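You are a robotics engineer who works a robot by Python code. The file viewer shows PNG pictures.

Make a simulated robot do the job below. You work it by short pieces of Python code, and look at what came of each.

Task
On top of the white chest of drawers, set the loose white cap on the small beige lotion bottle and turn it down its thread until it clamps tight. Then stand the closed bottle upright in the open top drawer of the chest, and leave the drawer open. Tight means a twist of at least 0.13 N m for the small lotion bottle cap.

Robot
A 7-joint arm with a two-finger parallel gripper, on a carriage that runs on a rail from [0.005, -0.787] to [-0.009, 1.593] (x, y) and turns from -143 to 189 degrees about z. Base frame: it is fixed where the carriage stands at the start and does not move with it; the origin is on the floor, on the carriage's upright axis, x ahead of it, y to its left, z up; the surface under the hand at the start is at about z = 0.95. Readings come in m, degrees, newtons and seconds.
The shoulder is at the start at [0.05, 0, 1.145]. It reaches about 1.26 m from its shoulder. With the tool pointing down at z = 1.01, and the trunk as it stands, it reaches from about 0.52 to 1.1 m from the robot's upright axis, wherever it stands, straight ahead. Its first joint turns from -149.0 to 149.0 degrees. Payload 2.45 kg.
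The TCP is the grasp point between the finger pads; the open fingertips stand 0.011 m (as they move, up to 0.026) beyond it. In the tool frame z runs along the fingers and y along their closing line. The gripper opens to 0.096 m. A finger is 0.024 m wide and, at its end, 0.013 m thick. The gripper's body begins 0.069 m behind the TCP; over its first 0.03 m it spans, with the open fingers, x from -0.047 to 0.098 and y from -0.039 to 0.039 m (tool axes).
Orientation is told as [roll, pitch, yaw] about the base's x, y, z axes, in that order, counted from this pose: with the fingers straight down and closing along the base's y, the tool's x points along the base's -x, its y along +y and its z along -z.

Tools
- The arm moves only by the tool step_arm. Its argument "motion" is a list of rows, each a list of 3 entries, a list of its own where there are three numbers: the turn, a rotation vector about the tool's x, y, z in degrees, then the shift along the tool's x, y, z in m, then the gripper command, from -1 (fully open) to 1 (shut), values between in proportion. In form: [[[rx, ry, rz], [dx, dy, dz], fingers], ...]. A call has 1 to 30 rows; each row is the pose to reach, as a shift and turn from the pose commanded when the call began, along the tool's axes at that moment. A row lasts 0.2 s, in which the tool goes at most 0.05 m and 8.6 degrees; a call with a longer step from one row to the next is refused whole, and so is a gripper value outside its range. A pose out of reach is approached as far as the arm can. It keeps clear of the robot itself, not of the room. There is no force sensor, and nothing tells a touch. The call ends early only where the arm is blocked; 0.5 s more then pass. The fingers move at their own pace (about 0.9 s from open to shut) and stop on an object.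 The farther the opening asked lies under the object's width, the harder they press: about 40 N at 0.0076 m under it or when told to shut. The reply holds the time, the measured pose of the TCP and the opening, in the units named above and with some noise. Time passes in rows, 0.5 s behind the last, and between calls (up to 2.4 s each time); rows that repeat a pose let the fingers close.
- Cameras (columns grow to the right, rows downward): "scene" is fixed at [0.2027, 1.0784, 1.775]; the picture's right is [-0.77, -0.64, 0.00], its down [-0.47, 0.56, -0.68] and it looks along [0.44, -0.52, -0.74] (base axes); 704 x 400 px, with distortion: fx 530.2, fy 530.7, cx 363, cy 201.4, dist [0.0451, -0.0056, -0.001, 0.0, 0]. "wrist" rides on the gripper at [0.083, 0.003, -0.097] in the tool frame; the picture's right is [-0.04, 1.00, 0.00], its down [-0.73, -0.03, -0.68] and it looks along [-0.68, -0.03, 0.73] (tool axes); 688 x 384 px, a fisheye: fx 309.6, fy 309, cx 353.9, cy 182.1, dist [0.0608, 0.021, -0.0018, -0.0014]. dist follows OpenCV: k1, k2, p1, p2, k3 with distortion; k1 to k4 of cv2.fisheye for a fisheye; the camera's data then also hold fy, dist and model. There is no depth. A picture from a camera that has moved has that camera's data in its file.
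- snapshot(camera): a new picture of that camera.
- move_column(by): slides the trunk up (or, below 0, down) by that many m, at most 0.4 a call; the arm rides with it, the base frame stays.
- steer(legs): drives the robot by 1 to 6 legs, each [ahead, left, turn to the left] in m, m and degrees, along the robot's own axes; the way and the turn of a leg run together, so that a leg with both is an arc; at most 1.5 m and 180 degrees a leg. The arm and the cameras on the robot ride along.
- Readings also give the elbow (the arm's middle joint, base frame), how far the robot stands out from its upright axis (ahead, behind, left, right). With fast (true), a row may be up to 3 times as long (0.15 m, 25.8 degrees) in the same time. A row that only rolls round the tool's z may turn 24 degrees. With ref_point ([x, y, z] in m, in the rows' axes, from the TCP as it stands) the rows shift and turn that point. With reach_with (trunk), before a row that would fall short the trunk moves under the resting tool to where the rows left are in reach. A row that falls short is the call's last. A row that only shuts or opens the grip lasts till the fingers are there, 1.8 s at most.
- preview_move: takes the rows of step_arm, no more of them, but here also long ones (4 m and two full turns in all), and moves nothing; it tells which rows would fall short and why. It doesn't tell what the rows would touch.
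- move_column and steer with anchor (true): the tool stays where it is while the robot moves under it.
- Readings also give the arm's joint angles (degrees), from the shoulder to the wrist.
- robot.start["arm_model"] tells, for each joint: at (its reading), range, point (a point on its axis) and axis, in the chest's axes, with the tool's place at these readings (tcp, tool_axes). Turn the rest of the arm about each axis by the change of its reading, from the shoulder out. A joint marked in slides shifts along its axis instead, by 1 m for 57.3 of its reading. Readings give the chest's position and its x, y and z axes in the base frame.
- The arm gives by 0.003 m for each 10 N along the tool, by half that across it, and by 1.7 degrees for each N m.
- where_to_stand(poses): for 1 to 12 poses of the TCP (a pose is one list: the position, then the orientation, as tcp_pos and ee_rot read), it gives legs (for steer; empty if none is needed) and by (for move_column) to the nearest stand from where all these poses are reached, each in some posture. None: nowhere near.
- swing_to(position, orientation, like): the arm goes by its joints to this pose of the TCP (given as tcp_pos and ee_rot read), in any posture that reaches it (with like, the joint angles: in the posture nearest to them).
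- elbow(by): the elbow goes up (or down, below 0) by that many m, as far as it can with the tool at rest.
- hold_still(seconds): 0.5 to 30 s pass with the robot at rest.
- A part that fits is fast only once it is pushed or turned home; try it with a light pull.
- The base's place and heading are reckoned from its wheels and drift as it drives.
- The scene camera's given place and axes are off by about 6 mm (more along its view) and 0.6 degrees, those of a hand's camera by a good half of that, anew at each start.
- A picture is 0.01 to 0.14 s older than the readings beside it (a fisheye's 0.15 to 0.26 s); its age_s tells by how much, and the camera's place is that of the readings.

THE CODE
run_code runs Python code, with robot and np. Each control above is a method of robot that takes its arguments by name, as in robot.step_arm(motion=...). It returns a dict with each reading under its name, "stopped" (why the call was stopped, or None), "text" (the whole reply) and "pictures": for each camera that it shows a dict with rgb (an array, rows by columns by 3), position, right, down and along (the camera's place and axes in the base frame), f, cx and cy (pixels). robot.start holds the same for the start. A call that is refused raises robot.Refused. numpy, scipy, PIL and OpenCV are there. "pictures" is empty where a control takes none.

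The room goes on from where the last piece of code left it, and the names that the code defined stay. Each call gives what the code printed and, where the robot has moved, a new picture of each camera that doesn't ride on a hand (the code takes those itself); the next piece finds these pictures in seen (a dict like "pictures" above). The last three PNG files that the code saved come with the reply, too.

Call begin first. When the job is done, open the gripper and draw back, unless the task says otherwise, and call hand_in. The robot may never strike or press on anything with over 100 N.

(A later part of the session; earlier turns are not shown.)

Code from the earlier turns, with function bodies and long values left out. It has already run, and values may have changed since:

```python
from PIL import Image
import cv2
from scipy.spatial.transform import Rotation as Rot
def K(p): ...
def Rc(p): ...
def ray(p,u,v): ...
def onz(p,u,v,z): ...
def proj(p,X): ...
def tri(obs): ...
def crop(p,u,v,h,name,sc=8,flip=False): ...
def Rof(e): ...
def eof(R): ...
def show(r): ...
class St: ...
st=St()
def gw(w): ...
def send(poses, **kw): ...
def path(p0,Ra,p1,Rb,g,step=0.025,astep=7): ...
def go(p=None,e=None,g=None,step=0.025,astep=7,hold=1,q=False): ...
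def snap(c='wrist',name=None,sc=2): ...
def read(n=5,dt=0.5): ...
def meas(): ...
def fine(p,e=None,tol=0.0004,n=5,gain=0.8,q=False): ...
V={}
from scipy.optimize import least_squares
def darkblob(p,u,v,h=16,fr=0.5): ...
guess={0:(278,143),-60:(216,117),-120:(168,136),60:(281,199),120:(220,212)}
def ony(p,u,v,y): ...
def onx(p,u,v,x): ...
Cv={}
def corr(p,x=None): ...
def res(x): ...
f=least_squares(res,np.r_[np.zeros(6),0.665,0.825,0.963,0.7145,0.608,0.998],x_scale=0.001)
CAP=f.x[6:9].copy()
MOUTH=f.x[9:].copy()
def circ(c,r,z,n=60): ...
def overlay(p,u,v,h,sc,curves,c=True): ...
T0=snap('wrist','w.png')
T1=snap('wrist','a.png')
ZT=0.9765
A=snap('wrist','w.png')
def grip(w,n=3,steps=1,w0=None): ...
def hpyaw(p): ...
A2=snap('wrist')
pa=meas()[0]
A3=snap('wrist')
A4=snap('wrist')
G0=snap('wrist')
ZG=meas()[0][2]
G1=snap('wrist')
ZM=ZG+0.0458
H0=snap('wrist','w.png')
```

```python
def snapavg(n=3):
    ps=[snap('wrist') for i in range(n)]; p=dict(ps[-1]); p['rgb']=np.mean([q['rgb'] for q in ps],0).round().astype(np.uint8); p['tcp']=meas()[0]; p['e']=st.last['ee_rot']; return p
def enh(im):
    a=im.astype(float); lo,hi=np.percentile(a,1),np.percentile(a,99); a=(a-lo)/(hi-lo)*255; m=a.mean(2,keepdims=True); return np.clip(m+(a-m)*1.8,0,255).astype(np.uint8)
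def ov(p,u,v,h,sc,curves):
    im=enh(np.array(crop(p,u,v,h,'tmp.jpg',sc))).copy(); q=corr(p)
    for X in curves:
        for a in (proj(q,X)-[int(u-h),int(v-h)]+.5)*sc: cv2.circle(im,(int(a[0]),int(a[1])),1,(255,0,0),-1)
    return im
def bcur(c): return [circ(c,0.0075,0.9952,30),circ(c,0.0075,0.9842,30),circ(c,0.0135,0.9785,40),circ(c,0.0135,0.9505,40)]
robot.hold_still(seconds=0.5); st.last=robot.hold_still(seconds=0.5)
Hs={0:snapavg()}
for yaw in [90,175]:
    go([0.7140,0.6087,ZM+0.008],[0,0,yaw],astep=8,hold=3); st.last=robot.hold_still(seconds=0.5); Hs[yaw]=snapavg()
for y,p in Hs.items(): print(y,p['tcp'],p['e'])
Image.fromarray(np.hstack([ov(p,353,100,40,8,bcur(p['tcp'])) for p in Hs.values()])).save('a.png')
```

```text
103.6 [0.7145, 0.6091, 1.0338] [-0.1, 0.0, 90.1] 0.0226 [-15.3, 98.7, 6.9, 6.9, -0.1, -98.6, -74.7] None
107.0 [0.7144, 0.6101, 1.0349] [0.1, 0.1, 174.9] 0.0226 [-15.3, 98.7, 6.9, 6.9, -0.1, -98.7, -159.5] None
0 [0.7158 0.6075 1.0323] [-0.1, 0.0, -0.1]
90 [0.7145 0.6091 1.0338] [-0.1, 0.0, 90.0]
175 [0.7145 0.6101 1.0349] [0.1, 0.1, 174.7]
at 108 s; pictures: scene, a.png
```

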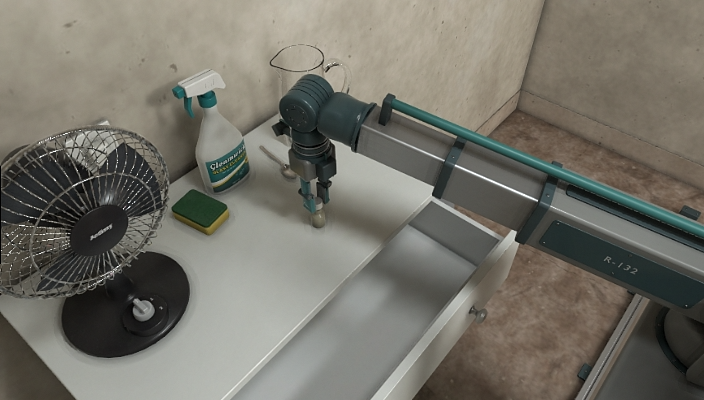

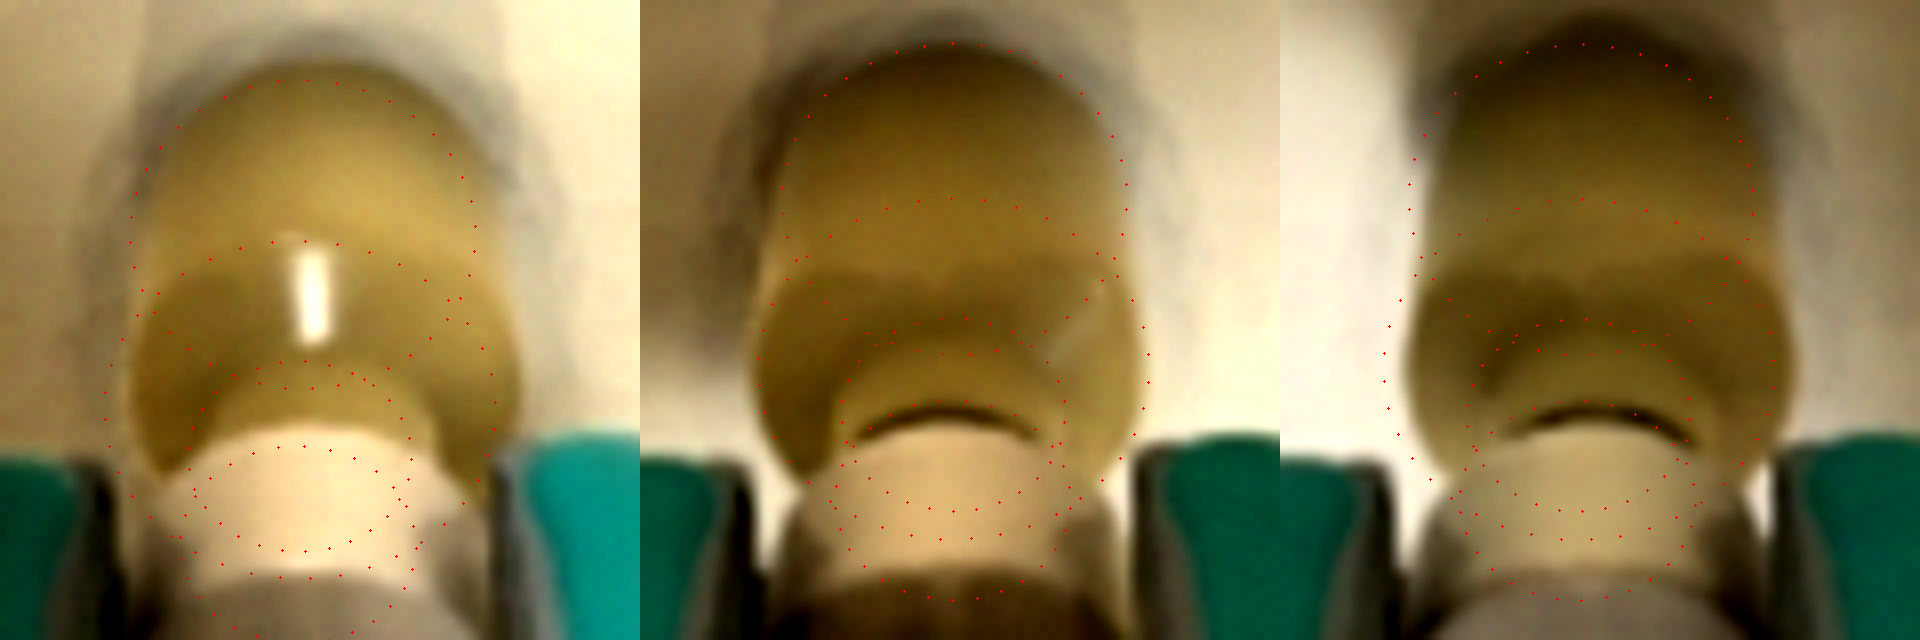

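```python
for y,p in Hs.items():
    R=Rof(p['e']); print(y,R.T@(p['position']-p['tcp']), R.T@p['along'], R.T@p['right'])
for y,(p,o) in list(V.items())+list(Cv.items()):
    R=Rof(o['ee_rot']); print(y,R.T@(p['position']-o['tcp_pos']), R.T@p['along'])
```

```text
0 [ 0.0841  0.0044 -0.0967] [-0.6771 -0.0276  0.7353] [-0.041   0.9992 -0.0001]
90 [ 0.0816  0.0034 -0.0968] [-0.6762 -0.0283  0.7362] [-0.0418  0.9991  0.0001]
175 [ 0.082   0.0042 -0.0957] [-0.6781 -0.0274  0.7345] [-0.0393  0.9993  0.0011]
0 [ 0.0825  0.0039 -0.0962] [-0.6797 -0.0281  0.7332]
-60 [ 0.0842  0.0049 -0.0966] [-0.6795 -0.0276  0.7332]
-120 [ 0.0823  0.004  -0.0976] [-0.6778 -0.0292  0.7346]
60 [ 0.0818  0.0026 -0.0964] [-0.6778 -0.0251  0.7349]
120 [ 0.0827  0.0028 -0.0956] [-0.6794 -0.0269  0.7332]
0 [ 0.0839  0.0045 -0.0979] [-0.6778 -0.0264  0.7348]
-80 [ 0.0856  0.0046 -0.0951] [-0.6781 -0.0274  0.7344]
70 [ 0.0799  0.0044 -0.0962] [-0.6776 -0.0277  0.7349]
at 108 s; pictures: none, as the robot has not moved
```

```python
Rct=np.mean([Rof(o['ee_rot']).T@Rc(p) for p,o in list(V.values())+list(Cv.values())],0); Rct=Rot.from_matrix(Rct).as_matrix()
tct=np.array([0.083,0.0035,-0.0965])
def camat(p,pos,R):
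    q=dict(p); q['position']=np.array(pos)+R@tct; q['right'],q['down'],q['along']=(R@Rct).T; return q
mo=[(V[y][0],*darkblob(V[y][0],315+a/6-.5,80+b/6-.5)[:2],[0.717,0.603,1.05],y,V[y][1]) for y,(a,b) in guess.items()]
co=[(Cv[y][0],u,v,[0.665,0.825,1.01],y,Cv[y][1]) for y,u,v in [(0,355.5,113.5),(-80,350.8,112.5),(70,353.5,116.9)]]
def mk(L,mode):
    out=[]
    for p,u,v,c,y,o in L:
        if mode=='cmd': q=camat(p,c,Rof([0,0,y]))
        elif mode=='tcp': q=camat(p,o['tcp_pos'],Rof(o['ee_rot']))
        else: q=p
        out.append((q,u,v))
    return out
for mode in ['cmd','tcp','cam']:
    A_,B_=mk(co,mode),mk(mo,mode)
    def res2(x):
        e=[]
        for ob,X in [(A_,x[6:9]),(B_,x[9:12])]:
            for p,u,v in ob: e+=list((proj(corr(p,x),X)[0]-[u,v])/0.5)
        return np.array(e+list(x[:3]/0.004)+list(x[3:6]/np.radians(0.4))+[(x[8]-0.9635)/0.001,(x[11]-0.996)/0.001])
    f2=least_squares(res2,f.x,x_scale=0.001); print(mode,f2.x[6:],f2.x[:3],np.degrees(f2.x[3:6]),'\n',(f2.fun[:16]*0.5).round(2))
```

```text
cmd [0.6644 0.8267 0.9638 0.7145 0.6079 0.9958] [ 0.001  -0.0006  0.0001] [-0.0771  0.0435  0.0209] 
 [-0.77  0.3  -0.01 -0.6   0.24  0.22 -0.06 -0.34  1.04 -0.64  0.21  0.62
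 -1.05 -0.73  0.4   1.19]
tcp [0.6657 0.8259 0.9633 0.714  0.6083 0.9961] [ 0.0004 -0.0002 -0.0017] [0.0281 0.2116 0.1968] 
 [-1.67  0.63 -0.22 -1.25  0.36  0.65  0.31 -0.02  0.8   0.31 -0.31 -0.07
 -0.12 -0.02  0.93 -0.23]
cam [0.666  0.8284 0.9627 0.7144 0.6087 0.9964] [ 0.0005  0.0012 -0.0063] [0.1354 0.1986 0.1615] 
 [ 0.56  0.81 -0.89 -0.12 -0.38 -0.48  0.38  0.09 -0.54  2.05 -0.29 -2.22
  0.37 -0.32  0.86  0.16]
at 108 s; pictures: none, as the robot has not moved
```

```python
BX,BY=0.7141,0.6083
go([BX,BY,ZM+0.004],hold=2); a1=snapavg(2)
go([BX,BY,ZM+0.001],hold=2); a2=snapavg(2)
def axcur(p):
    # circles on the tool axis, in a camera fixed to the tool
    return bcur(p['tcp'])
def tv(p): return camat(p,p['tcp'],Rof(p['e']))
CAL=f2.x[:6]*0; CAL[0]=0.0008
Image.fromarray(np.hstack([ov(tv(p),353,105,40,10,bcur(p['tcp'])) for p in [a1,a2]])).save('a.png')
```

```text
108.2 [0.7134, 0.6083, 1.0311] [0.1, 0.1, 174.7] 0.0226 [-15.3, 98.5, 6.8, 6.8, -0.1, -98.4, -159.4] None
108.9 [0.7144, 0.6081, 1.0273] [0.1, 0.1, 174.7] 0.0226 [-15.2, 98.1, 6.8, 6.8, -0.1, -98.1, -159.4] None
at 109 s; pictures: scene, a.png
```

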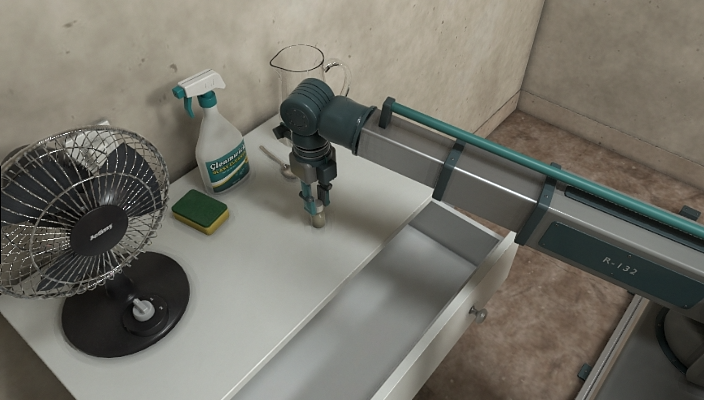

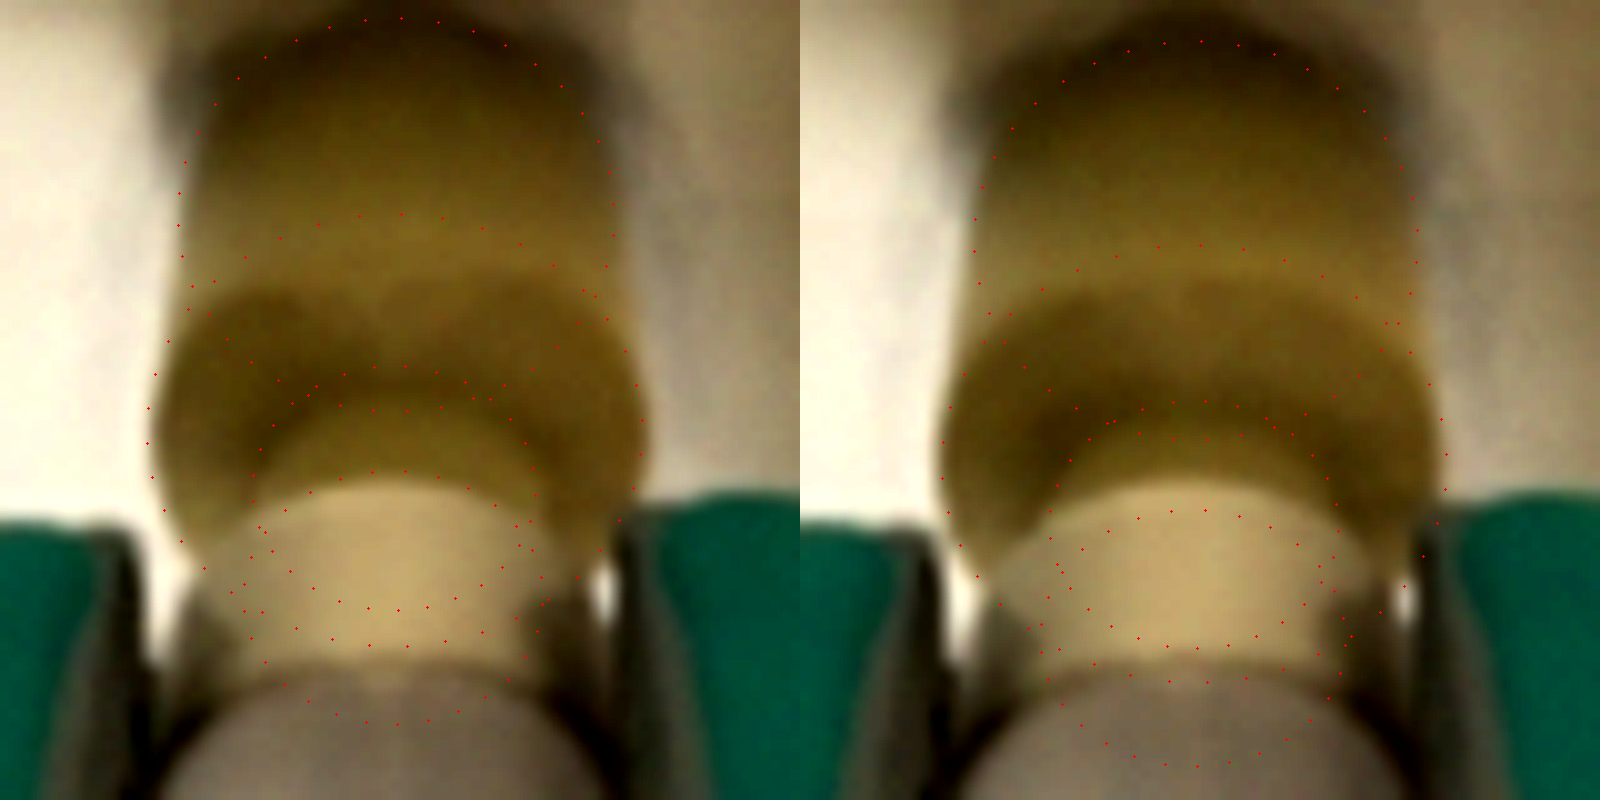

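```python
L=[]
for dz in [-0.001,-0.003,-0.005,-0.007,-0.009,-0.011]:
    o=go([BX,BY,ZM+dz],hold=2,q=True); p=snapavg(1); L.append(p); d=o['tcp_pos'][2]-(ZM+dz)
    print(round(ZM+dz,4),o['tcp_pos'],round(d,4),o['ee_rot'],o['grip_width'],round(hpyaw(p),3))
    if d>0.0028: break
ims=[ov(tv(p),353,120,50,6,[]) for p in L]
while len(ims)<6: ims.append(ims[0]*0)
Image.fromarray(np.vstack([np.hstack(ims[:3]),np.hstack(ims[3:])])).save('a.png')
```

```text
1.0248 [0.7145, 0.608, 1.0261] 0.0013 [0.1, 0.2, 174.7] 0.0226 -185.363
1.0228 [0.7148, 0.6076, 1.0259] 0.0031 [0.1, 0.2, 174.7] 0.0226 -185.346
at 110 s; pictures: scene, a.png
```

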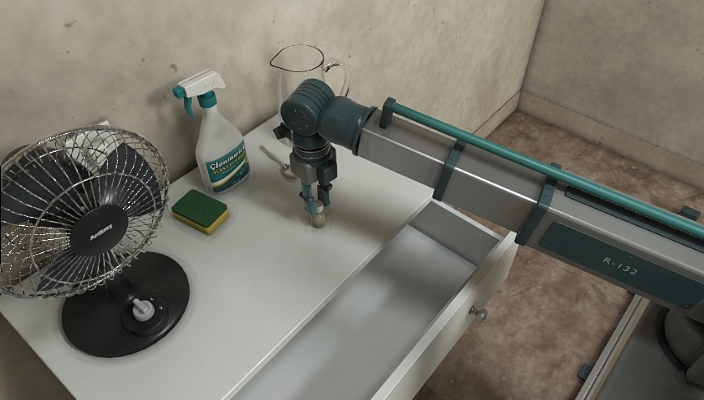

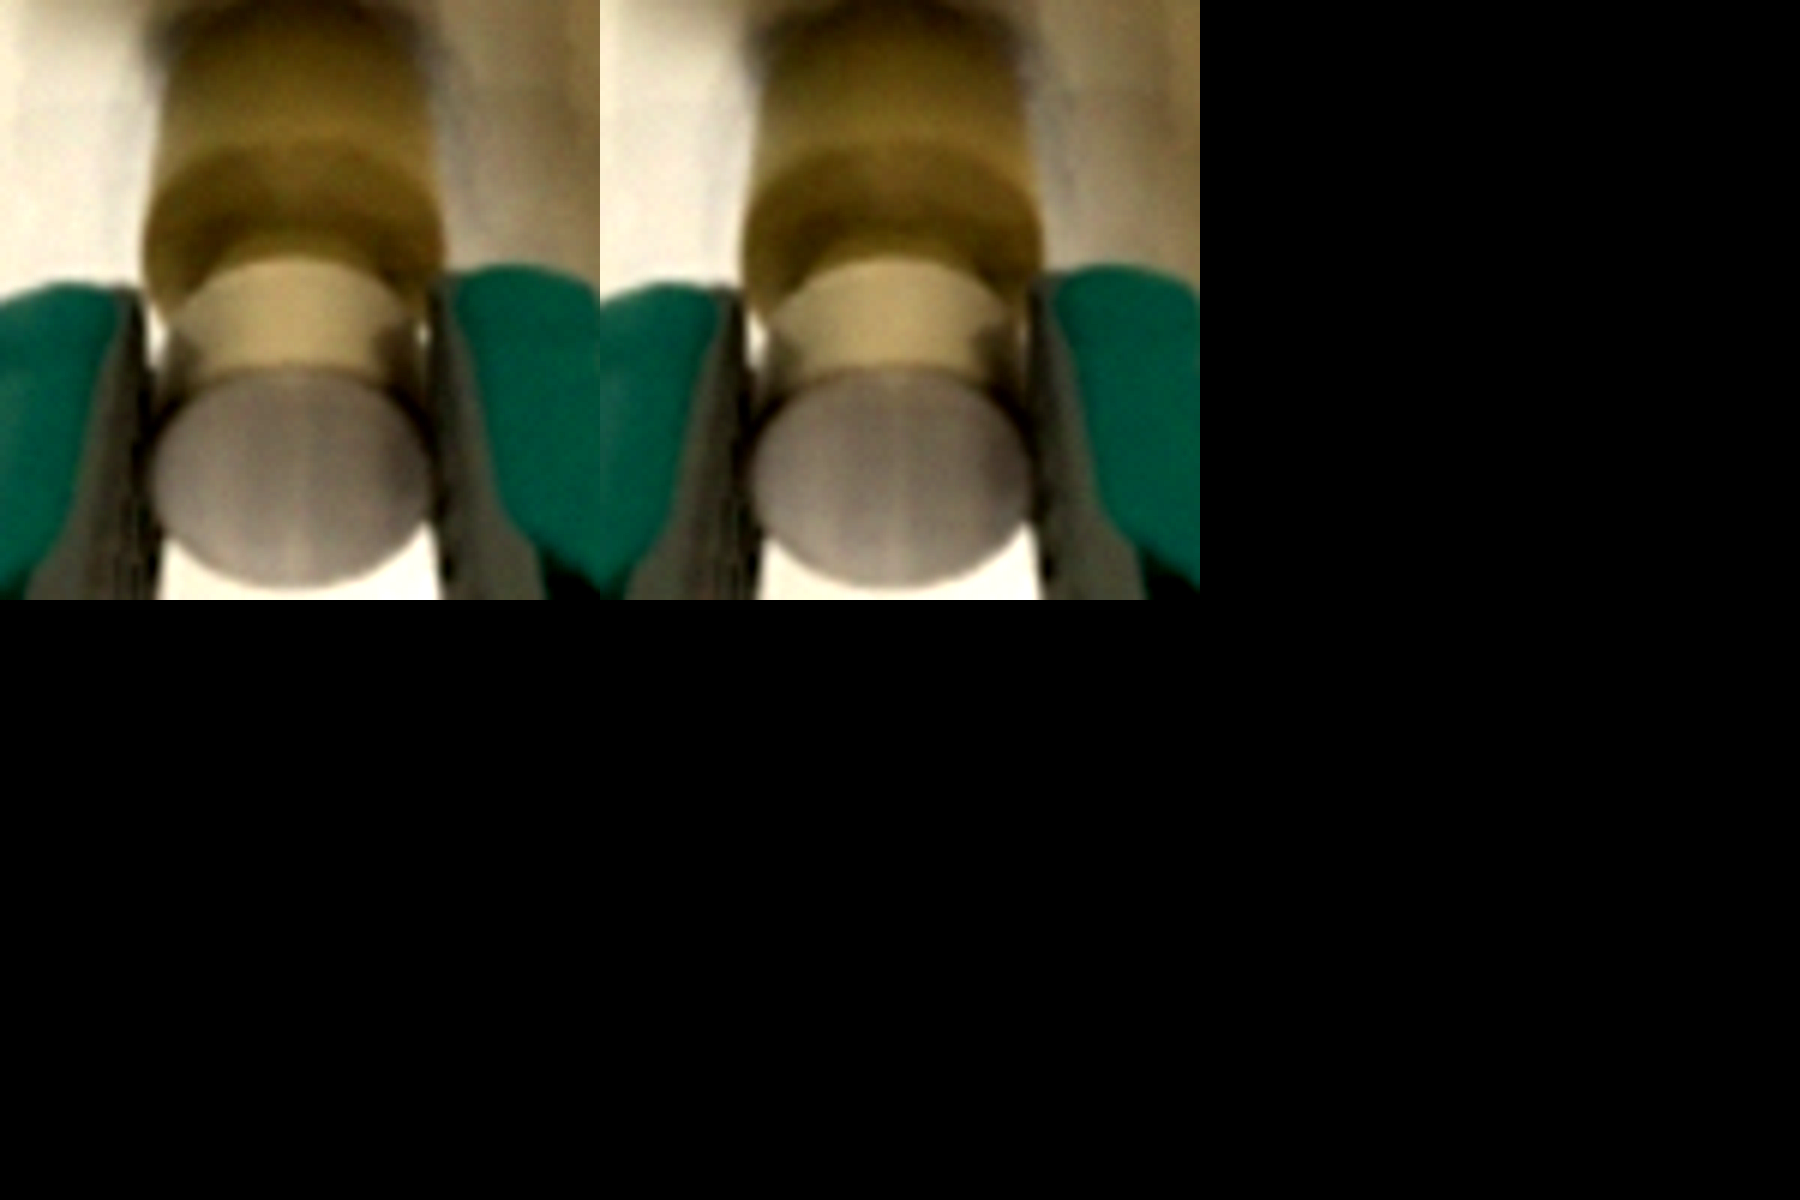

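```python
go([BX,BY,ZM+0.003],hold=2); b0=snapavg(3)
go([BX,BY,ZM+0.003],[0,0,85],astep=8,hold=3); b1=snapavg(3)
go([BX,BY,ZM+0.003],[0,0,-5],astep=8,hold=3); b2=snapavg(3)
go([BX,BY,ZM+0.003],[0,0,-95],astep=8,hold=3); b3=snapavg(3)
ims=[ov(tv(p),353,105,40,10,bcur(p['tcp'])) for p in [b0,b1,b2,b3]]
Image.fromarray(np.vstack([np.hstack(ims[:2]),np.hstack(ims[2:])])).save('a.png')
```

```text
111.0 [0.7137, 0.609, 1.0288] [0.1, 0.1, 174.7] 0.0226 [-15.2, 98.3, 6.8, 6.8, -0.1, -98.2, -159.4] None
114.1 [0.7144, 0.608, 1.0299] [-0.1, 0.2, 85.1] 0.0226 [-15.2, 98.4, 6.8, 6.8, -0.1, -98.4, -69.7] None
117.2 [0.714, 0.6086, 1.0296] [-0.3, 0.0, -5.0] 0.0226 [-15.2, 98.3, 6.9, 6.9, -0.1, -98.5, 20.3] None
120.3 [0.7141, 0.6085, 1.0294] [-0.3, -0.3, -94.9] 0.0226 [-15.2, 98.3, 6.9, 6.9, -0.1, -98.5, 110.3] None
at 120 s; pictures: scene, a.png
```

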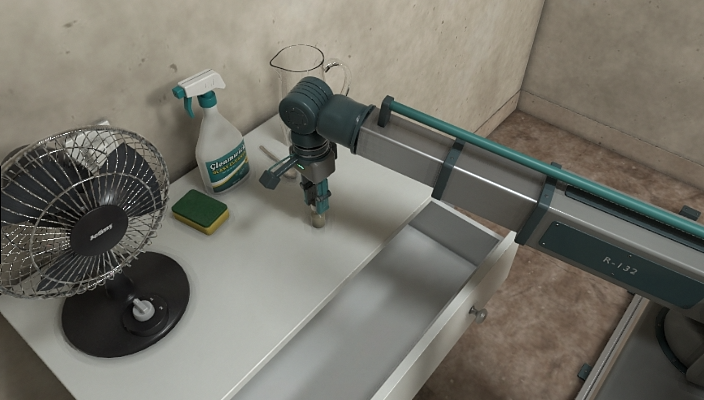

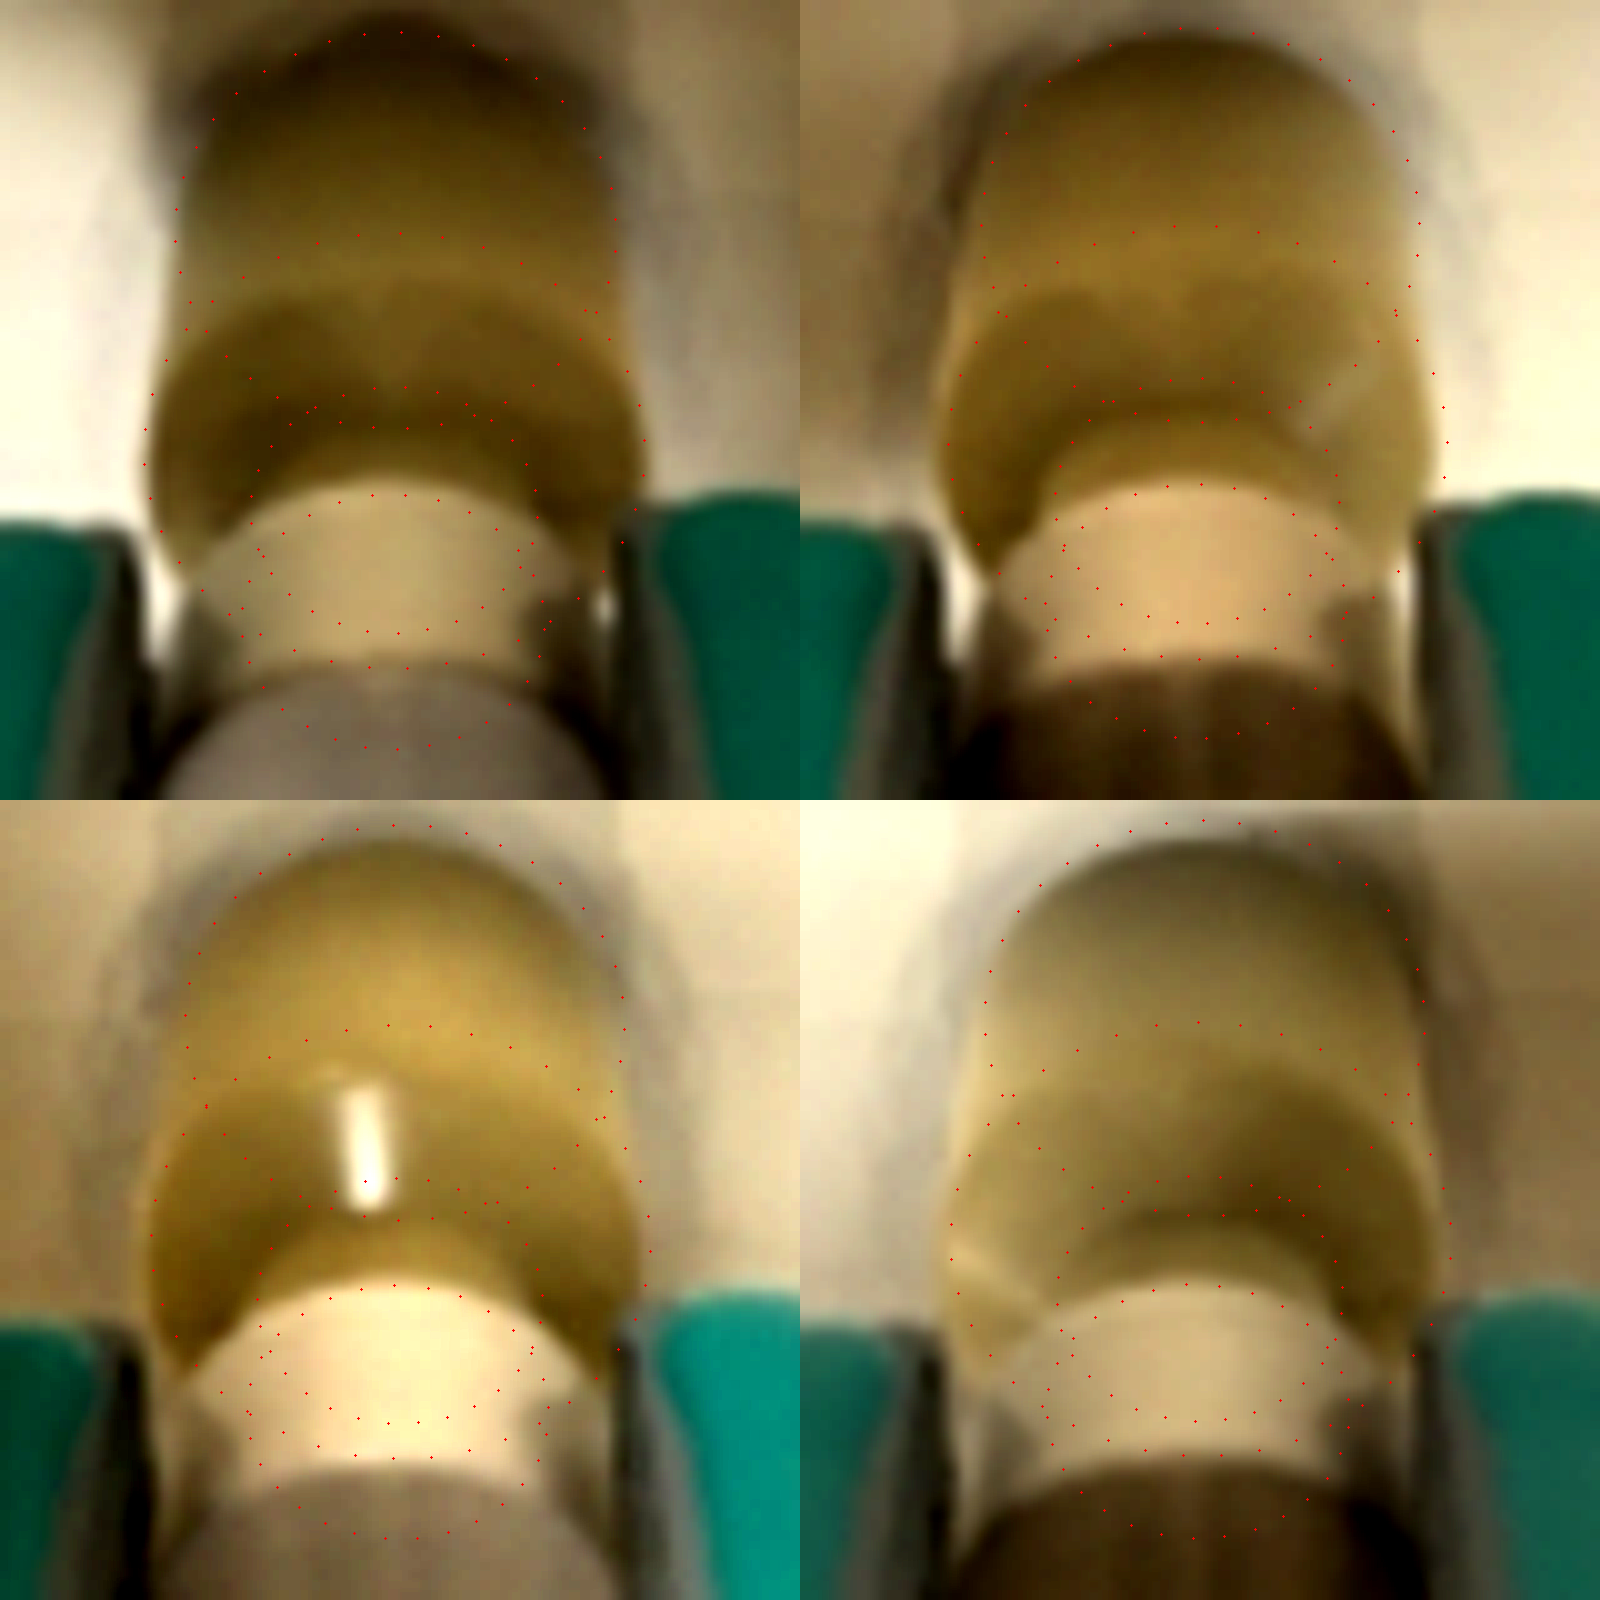

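```python
Image.fromarray(np.hstack([enh(np.array(crop(T1,124,234,45,'tmp.jpg',10))),enh(np.array(crop(T1,491,141,45,'tmp.jpg',10)))])).save('a.png')
Image.fromarray(np.hstack([enh(np.array(crop(T0,132,219,45,'tmp.jpg',10))),enh(np.array(crop(T0,484,127,45,'tmp.jpg',10)))])).save('b.png')
```

```text
at 120 s; pictures: a.png, b.png
```

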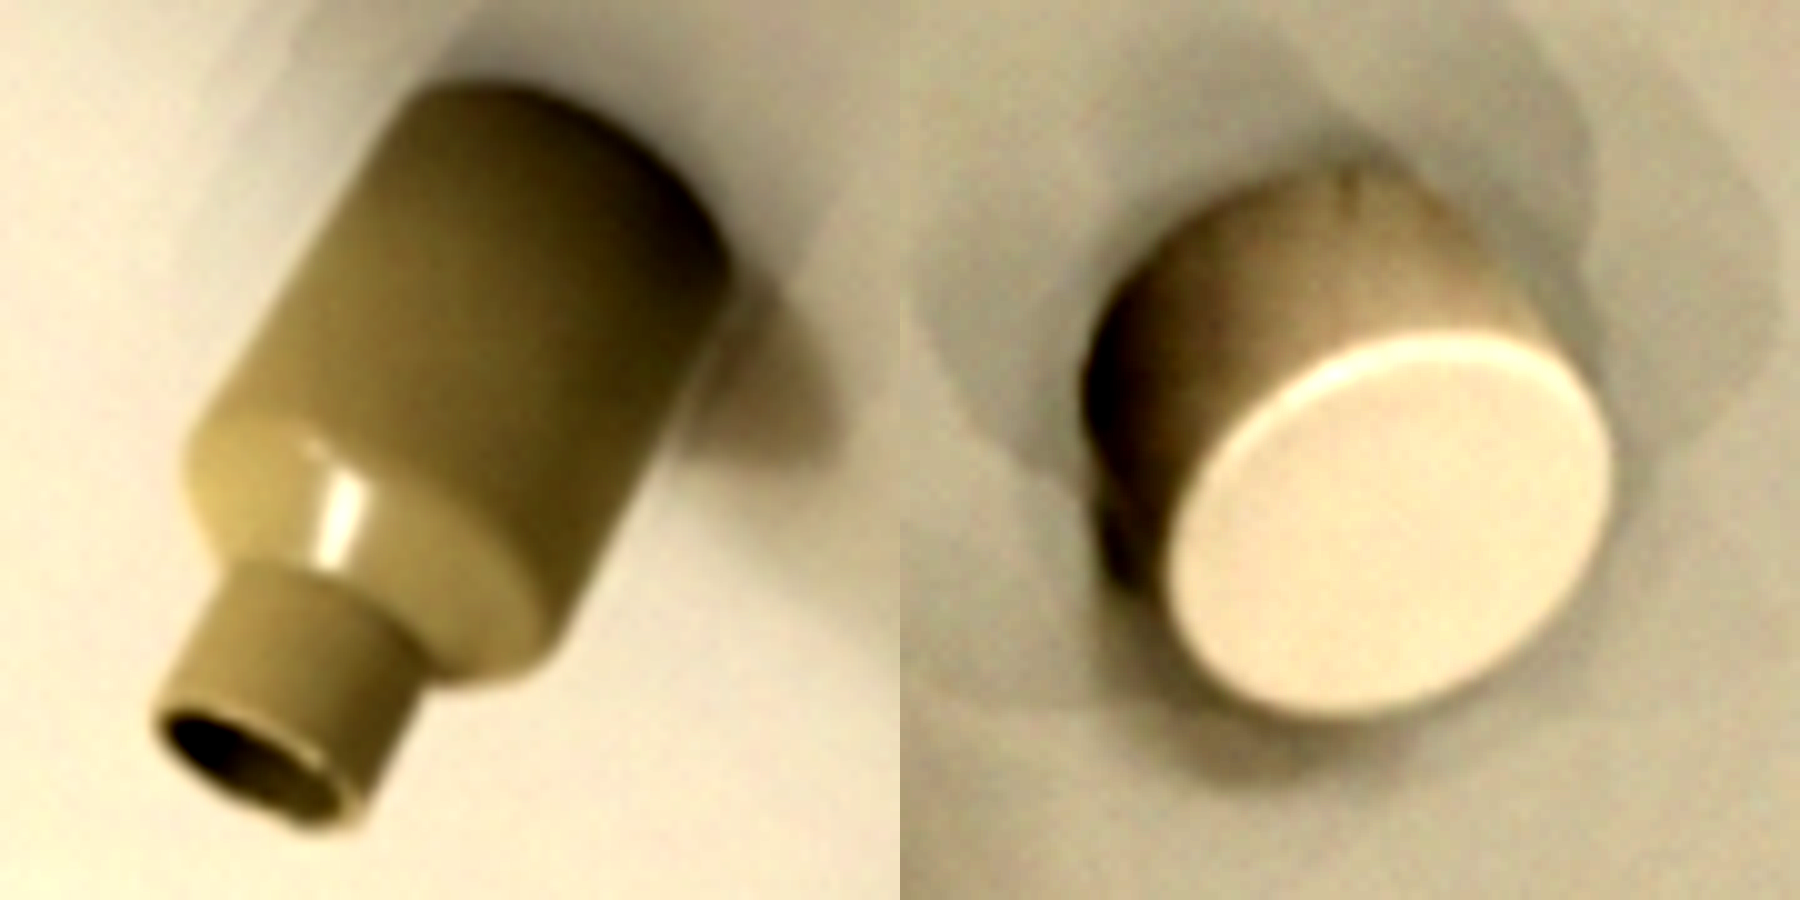

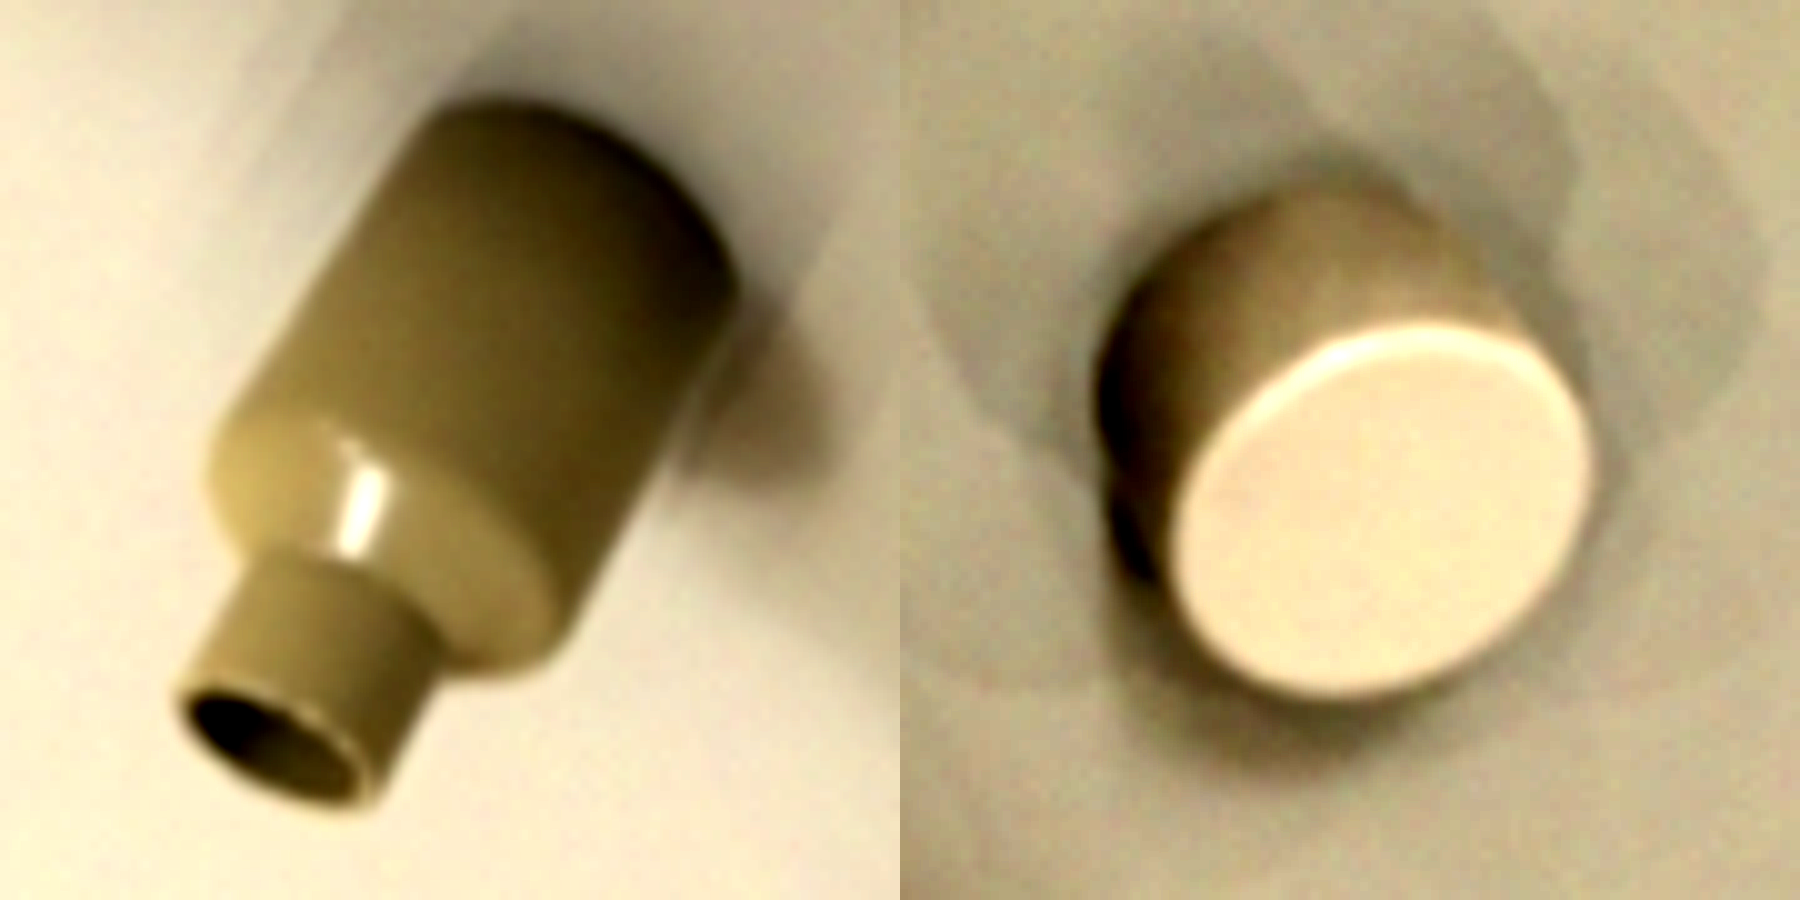

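```python
def zat(p,u,v,c,r):
    o,d=ray(p,u,v); t=(np.linalg.norm((np.array(c)[:2]-o[:2]))-r)/np.linalg.norm(d[:2]); return (o+d*t)
for P_,org,pts,tc in [(T1,(79,189),dict(mouth=(258,765,0),neckb=(345,585,.0075),sh=(420,480,.0135),base=(620,128,.0130)),[0.6666,0.7599,0.9764]),(T0,(87,174),dict(mouth=(278,745,0),neckb=(367,575,.0075),sh=(440,480,.0135),base=(635,142,.0130)),[0.666,0.7596,0.9889])]:
    q=corr(camat(P_,tc,Rof([0.1,0,-0.3])))
    for k,(a,b,r_) in pts.items(): print(k,zat(q,org[0]+a/10-.5,org[1]+b/10-.5,[0.7143,0.6083],r_))
q=corr(camat(T1,[0.6666,0.7599,0.9764],Rof([0.1,0,-0.3])))
for k,(a,b,r_) in dict(top=(490,523,0),base=(290,222,0.0113)).items(): print('cap',k,zat(q,446+a/10-.5,96+b/10-.5,[0.6655,0.8265],r_))
```

```text
mouth [0.715  0.6089 0.9964]
neckb [0.7098 0.6143 0.9864]
sh [0.7066 0.6195 0.9807]
base [0.7067 0.6189 0.9512]
mouth [0.7149 0.6088 0.9957]
neckb [0.7098 0.6143 0.9859]
sh [0.7067 0.6195 0.9807]
base [0.7067 0.6189 0.9501]
cap top [0.666  0.8258 0.9637]
cap base [0.6576 0.8182 0.951 ]
at 120 s; pictures: none, as the robot has not moved
```

```python
go([BX,BY,ZM+0.008],hold=3); c0=snapavg(3)
ims=[ov(tv(p),353,105,45,9,[]) for p in [b3,c0]]
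Image.fromarray(np.hstack(ims)).save('a.png')
```

```text
121.2 [0.7142, 0.6084, 1.0348] [-0.3, -0.3, -94.9] 0.0226 [-15.2, 98.7, 6.9, 6.9, -0.1, -99.0, 110.2] None
at 121 s; pictures: scene, a.png
```

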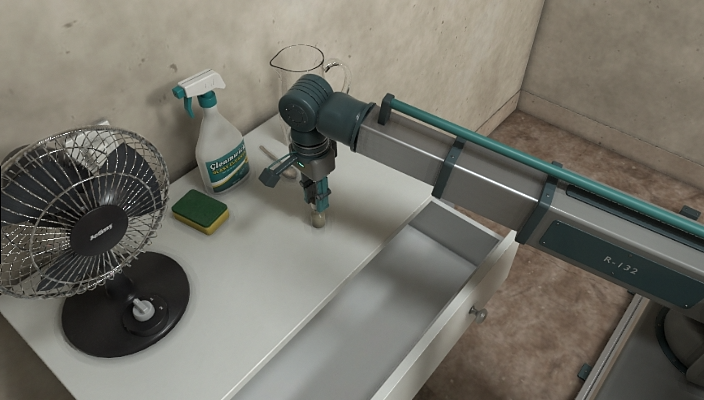

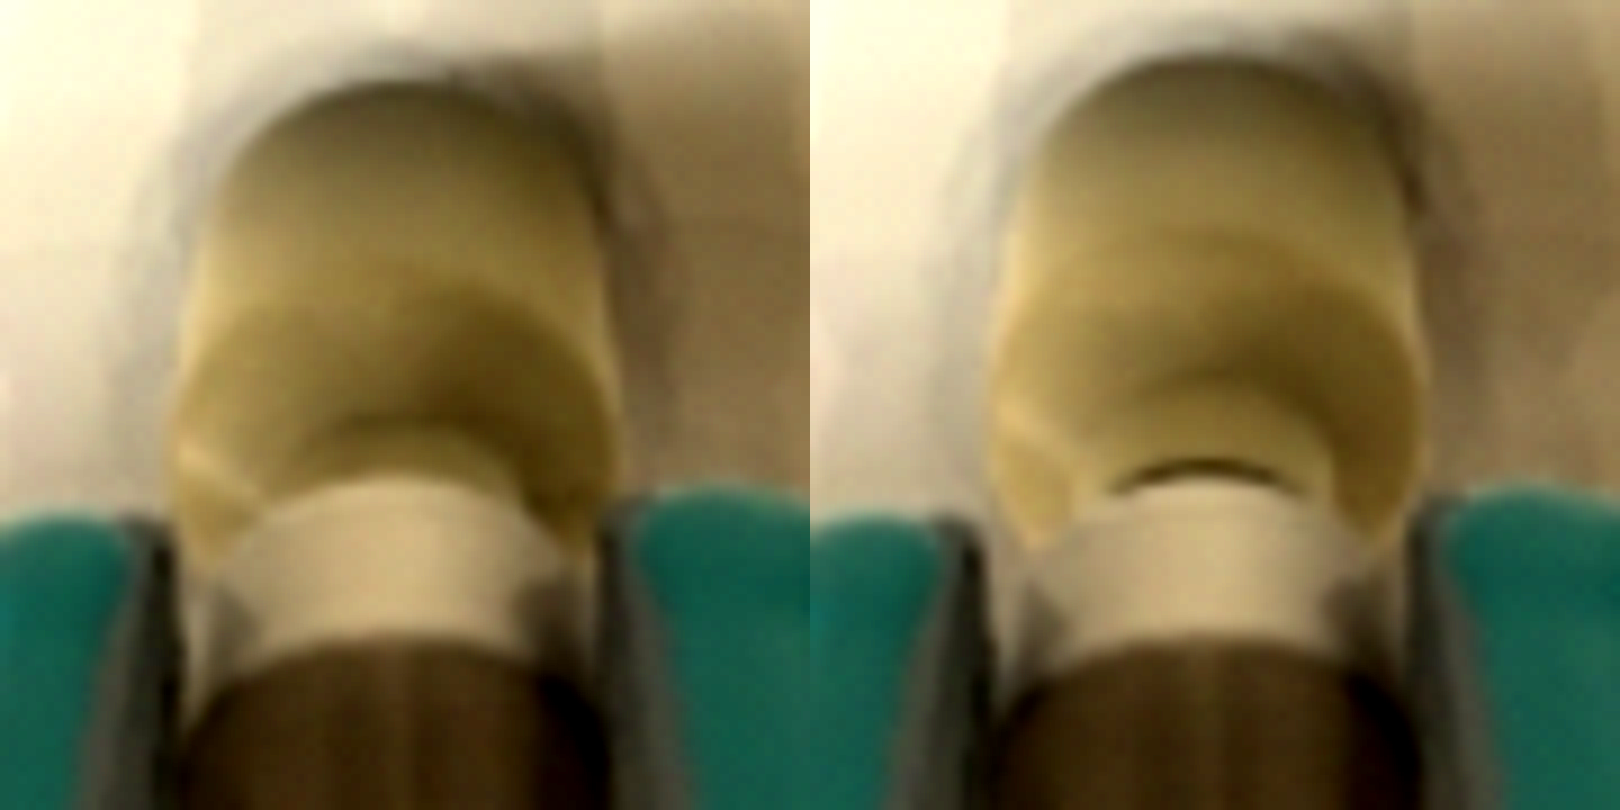

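```python
L=[]
for dz in [0.002,-0.001,-0.003,-0.005,-0.007]:
    o=go([BX,BY,ZM+dz],hold=3,q=True); p=snapavg(1); L.append(p); d=o['tcp_pos'][2]-(ZM+dz)
    print(round(ZM+dz,4),o['tcp_pos'],round(d,4),o['ee_rot'],o['grip_width'],o['joint angles'],round(hpyaw(p),3))
    if d>0.0045: break
def sheet(L,name='a.png',u=353,v=112,h=56,sc=5):
    ims=[ov(tv(p),u,v,h,sc,[]) for p in L]
    while len(ims)%3: ims.append(ims[0]*0)
    Image.fromarray(np.vstack([np.hstack(ims[i:i+3]) for i in range(0,len(ims),3)])).save(name)
sheet(L)
```

```text
1.0278 [0.715, 0.609, 1.0279] 0.0001 [-0.3, -0.3, -94.9] 0.0226 [-15.2, 98.2, 6.9, 6.9, -0.1, -98.5, 110.2] -95.051
1.0248 [0.7134, 0.6084, 1.0248] -0.0 [-0.3, -0.3, -94.8] 0.0226 [-15.2, 98.0, 6.8, 6.8, -0.1, -98.2, 110.2] -94.923
1.0228 [0.715, 0.6083, 1.0223] -0.0005 [-0.3, -0.3, -94.8] 0.0226 [-15.2, 97.8, 6.9, 6.9, -0.1, -98.0, 110.2] -94.975
1.0208 [0.7143, 0.6095, 1.0231] 0.0023 [-0.3, -0.3, -94.9] 0.0226 [-15.2, 97.7, 6.8, 6.8, -0.1, -98.0, 110.2] -94.912
1.0188 [0.7147, 0.608, 1.02] 0.0012 [-0.3, -0.3, -94.9] 0.0226 [-15.2, 97.5, 6.8, 6.8, -0.1, -97.8, 110.2] -95.08
at 126 s; pictures: scene, a.png
```

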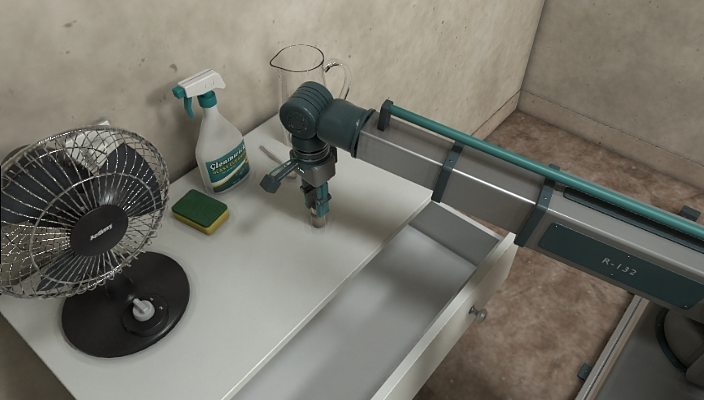

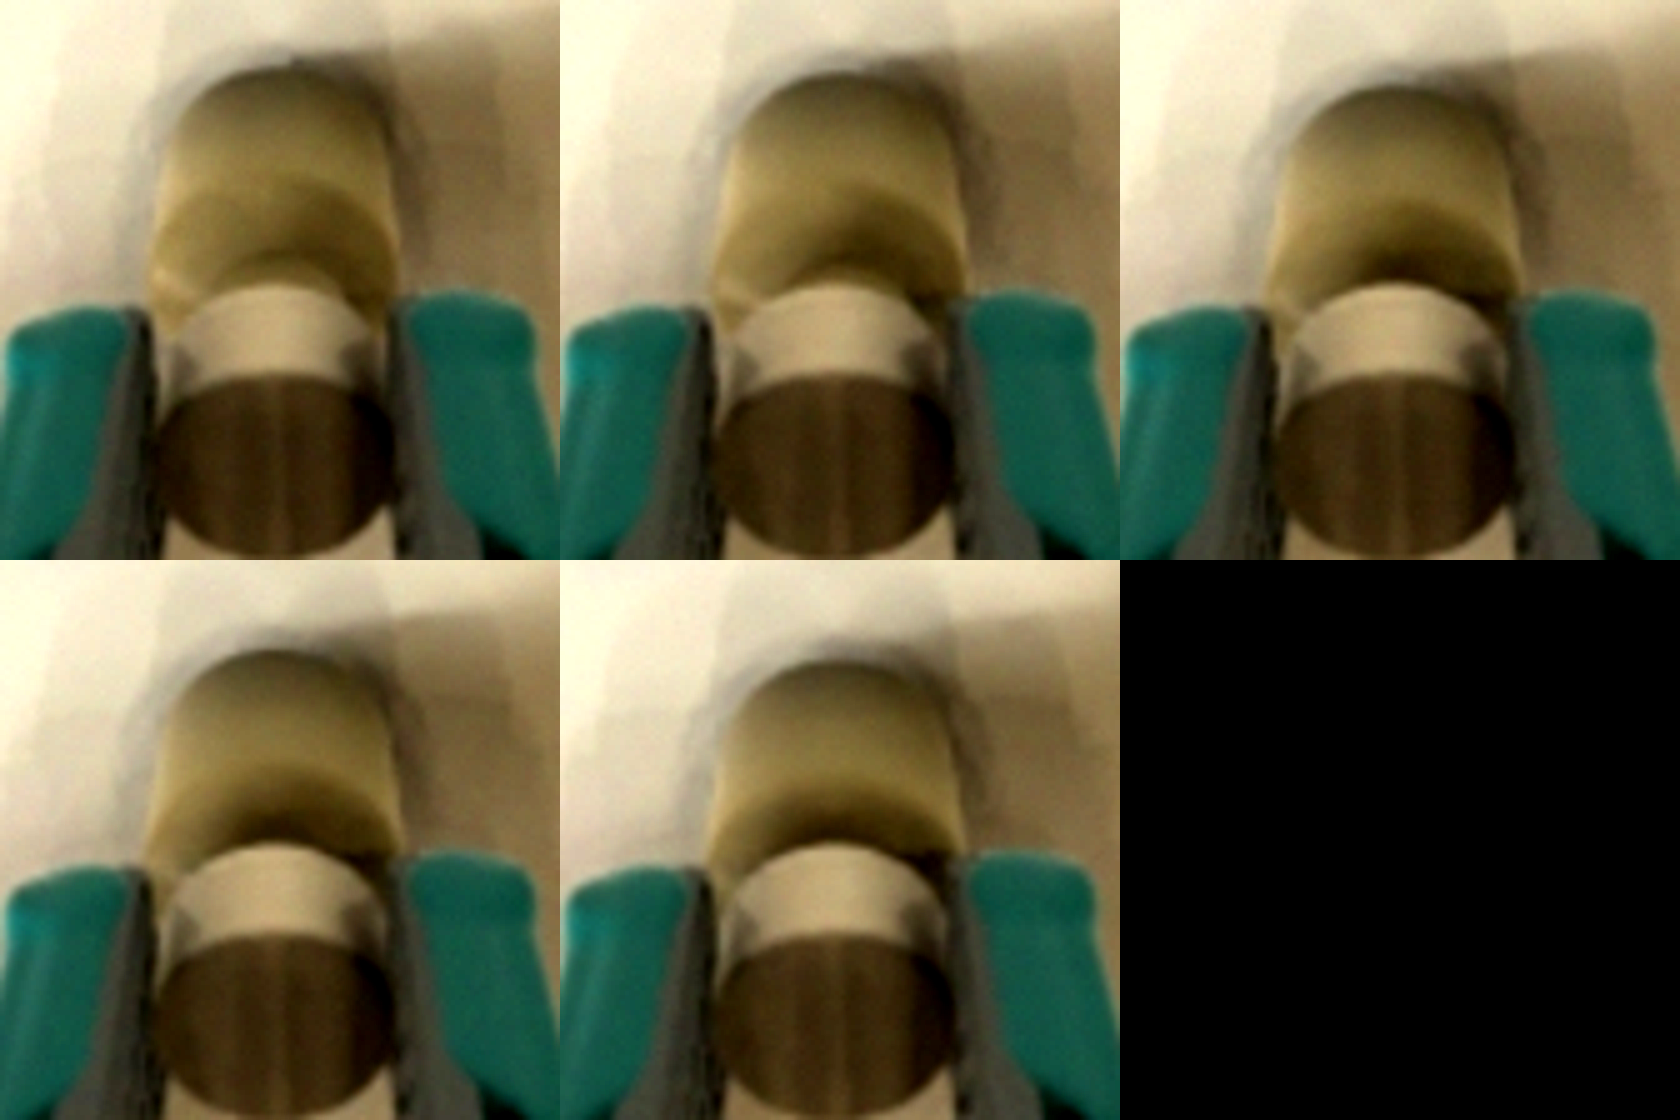

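```python
L=[]
for yaw in [-5,85,175]:
    o=go([BX,BY,ZM-0.006],[0,0,yaw],astep=8,hold=2); p=snapavg(1)
L.append(p)
for dz in [-0.008,-0.010,-0.012,-0.014]:
    o=go([BX,BY,ZM+dz],hold=3,q=True); p=snapavg(1); L.append(p); d=o['tcp_pos'][2]-(ZM+dz)
    print(round(ZM+dz,4),o['tcp_pos'],round(d,4),o['ee_rot'],o['grip_width'],o['joint angles'],round(hpyaw(p),3))
    if d>0.0045: break
sheet(L)
```

```text
128.8 [0.7147, 0.6078, 1.0197] [-0.1, -0.2, -5.3] 0.0226 [-15.2, 97.5, 6.8, 6.8, -0.2, -97.4, 20.5] None
131.8 [0.714, 0.6088, 1.0201] [-0.2, 0.1, 84.7] 0.0226 [-15.2, 97.6, 6.8, 6.8, -0.1, -97.6, -69.4] None
134.7 [0.7143, 0.6079, 1.0195] [0.1, 0.1, 174.9] 0.0226 [-15.2, 97.6, 6.8, 6.8, -0.1, -97.5, -159.6] None
1.0178 [0.7142, 0.6077, 1.019] 0.0012 [0.1, 0.1, 174.8] 0.0226 [-15.2, 97.5, 6.8, 6.8, -0.1, -97.4, -159.6] -185.229
1.0158 [0.714, 0.6077, 1.0189] 0.0031 [0.0, 0.2, 174.8] 0.0226 [-15.2, 97.5, 6.8, 6.8, -0.1, -97.4, -159.6] -185.223
1.0138 [0.714, 0.6077, 1.0188] 0.005 [0.0, 0.2, 174.8] 0.0226 [-15.2, 97.5, 6.8, 6.8, -0.1, -97.3, -159.6] -185.282
at 137 s; pictures: scene, a.png
```

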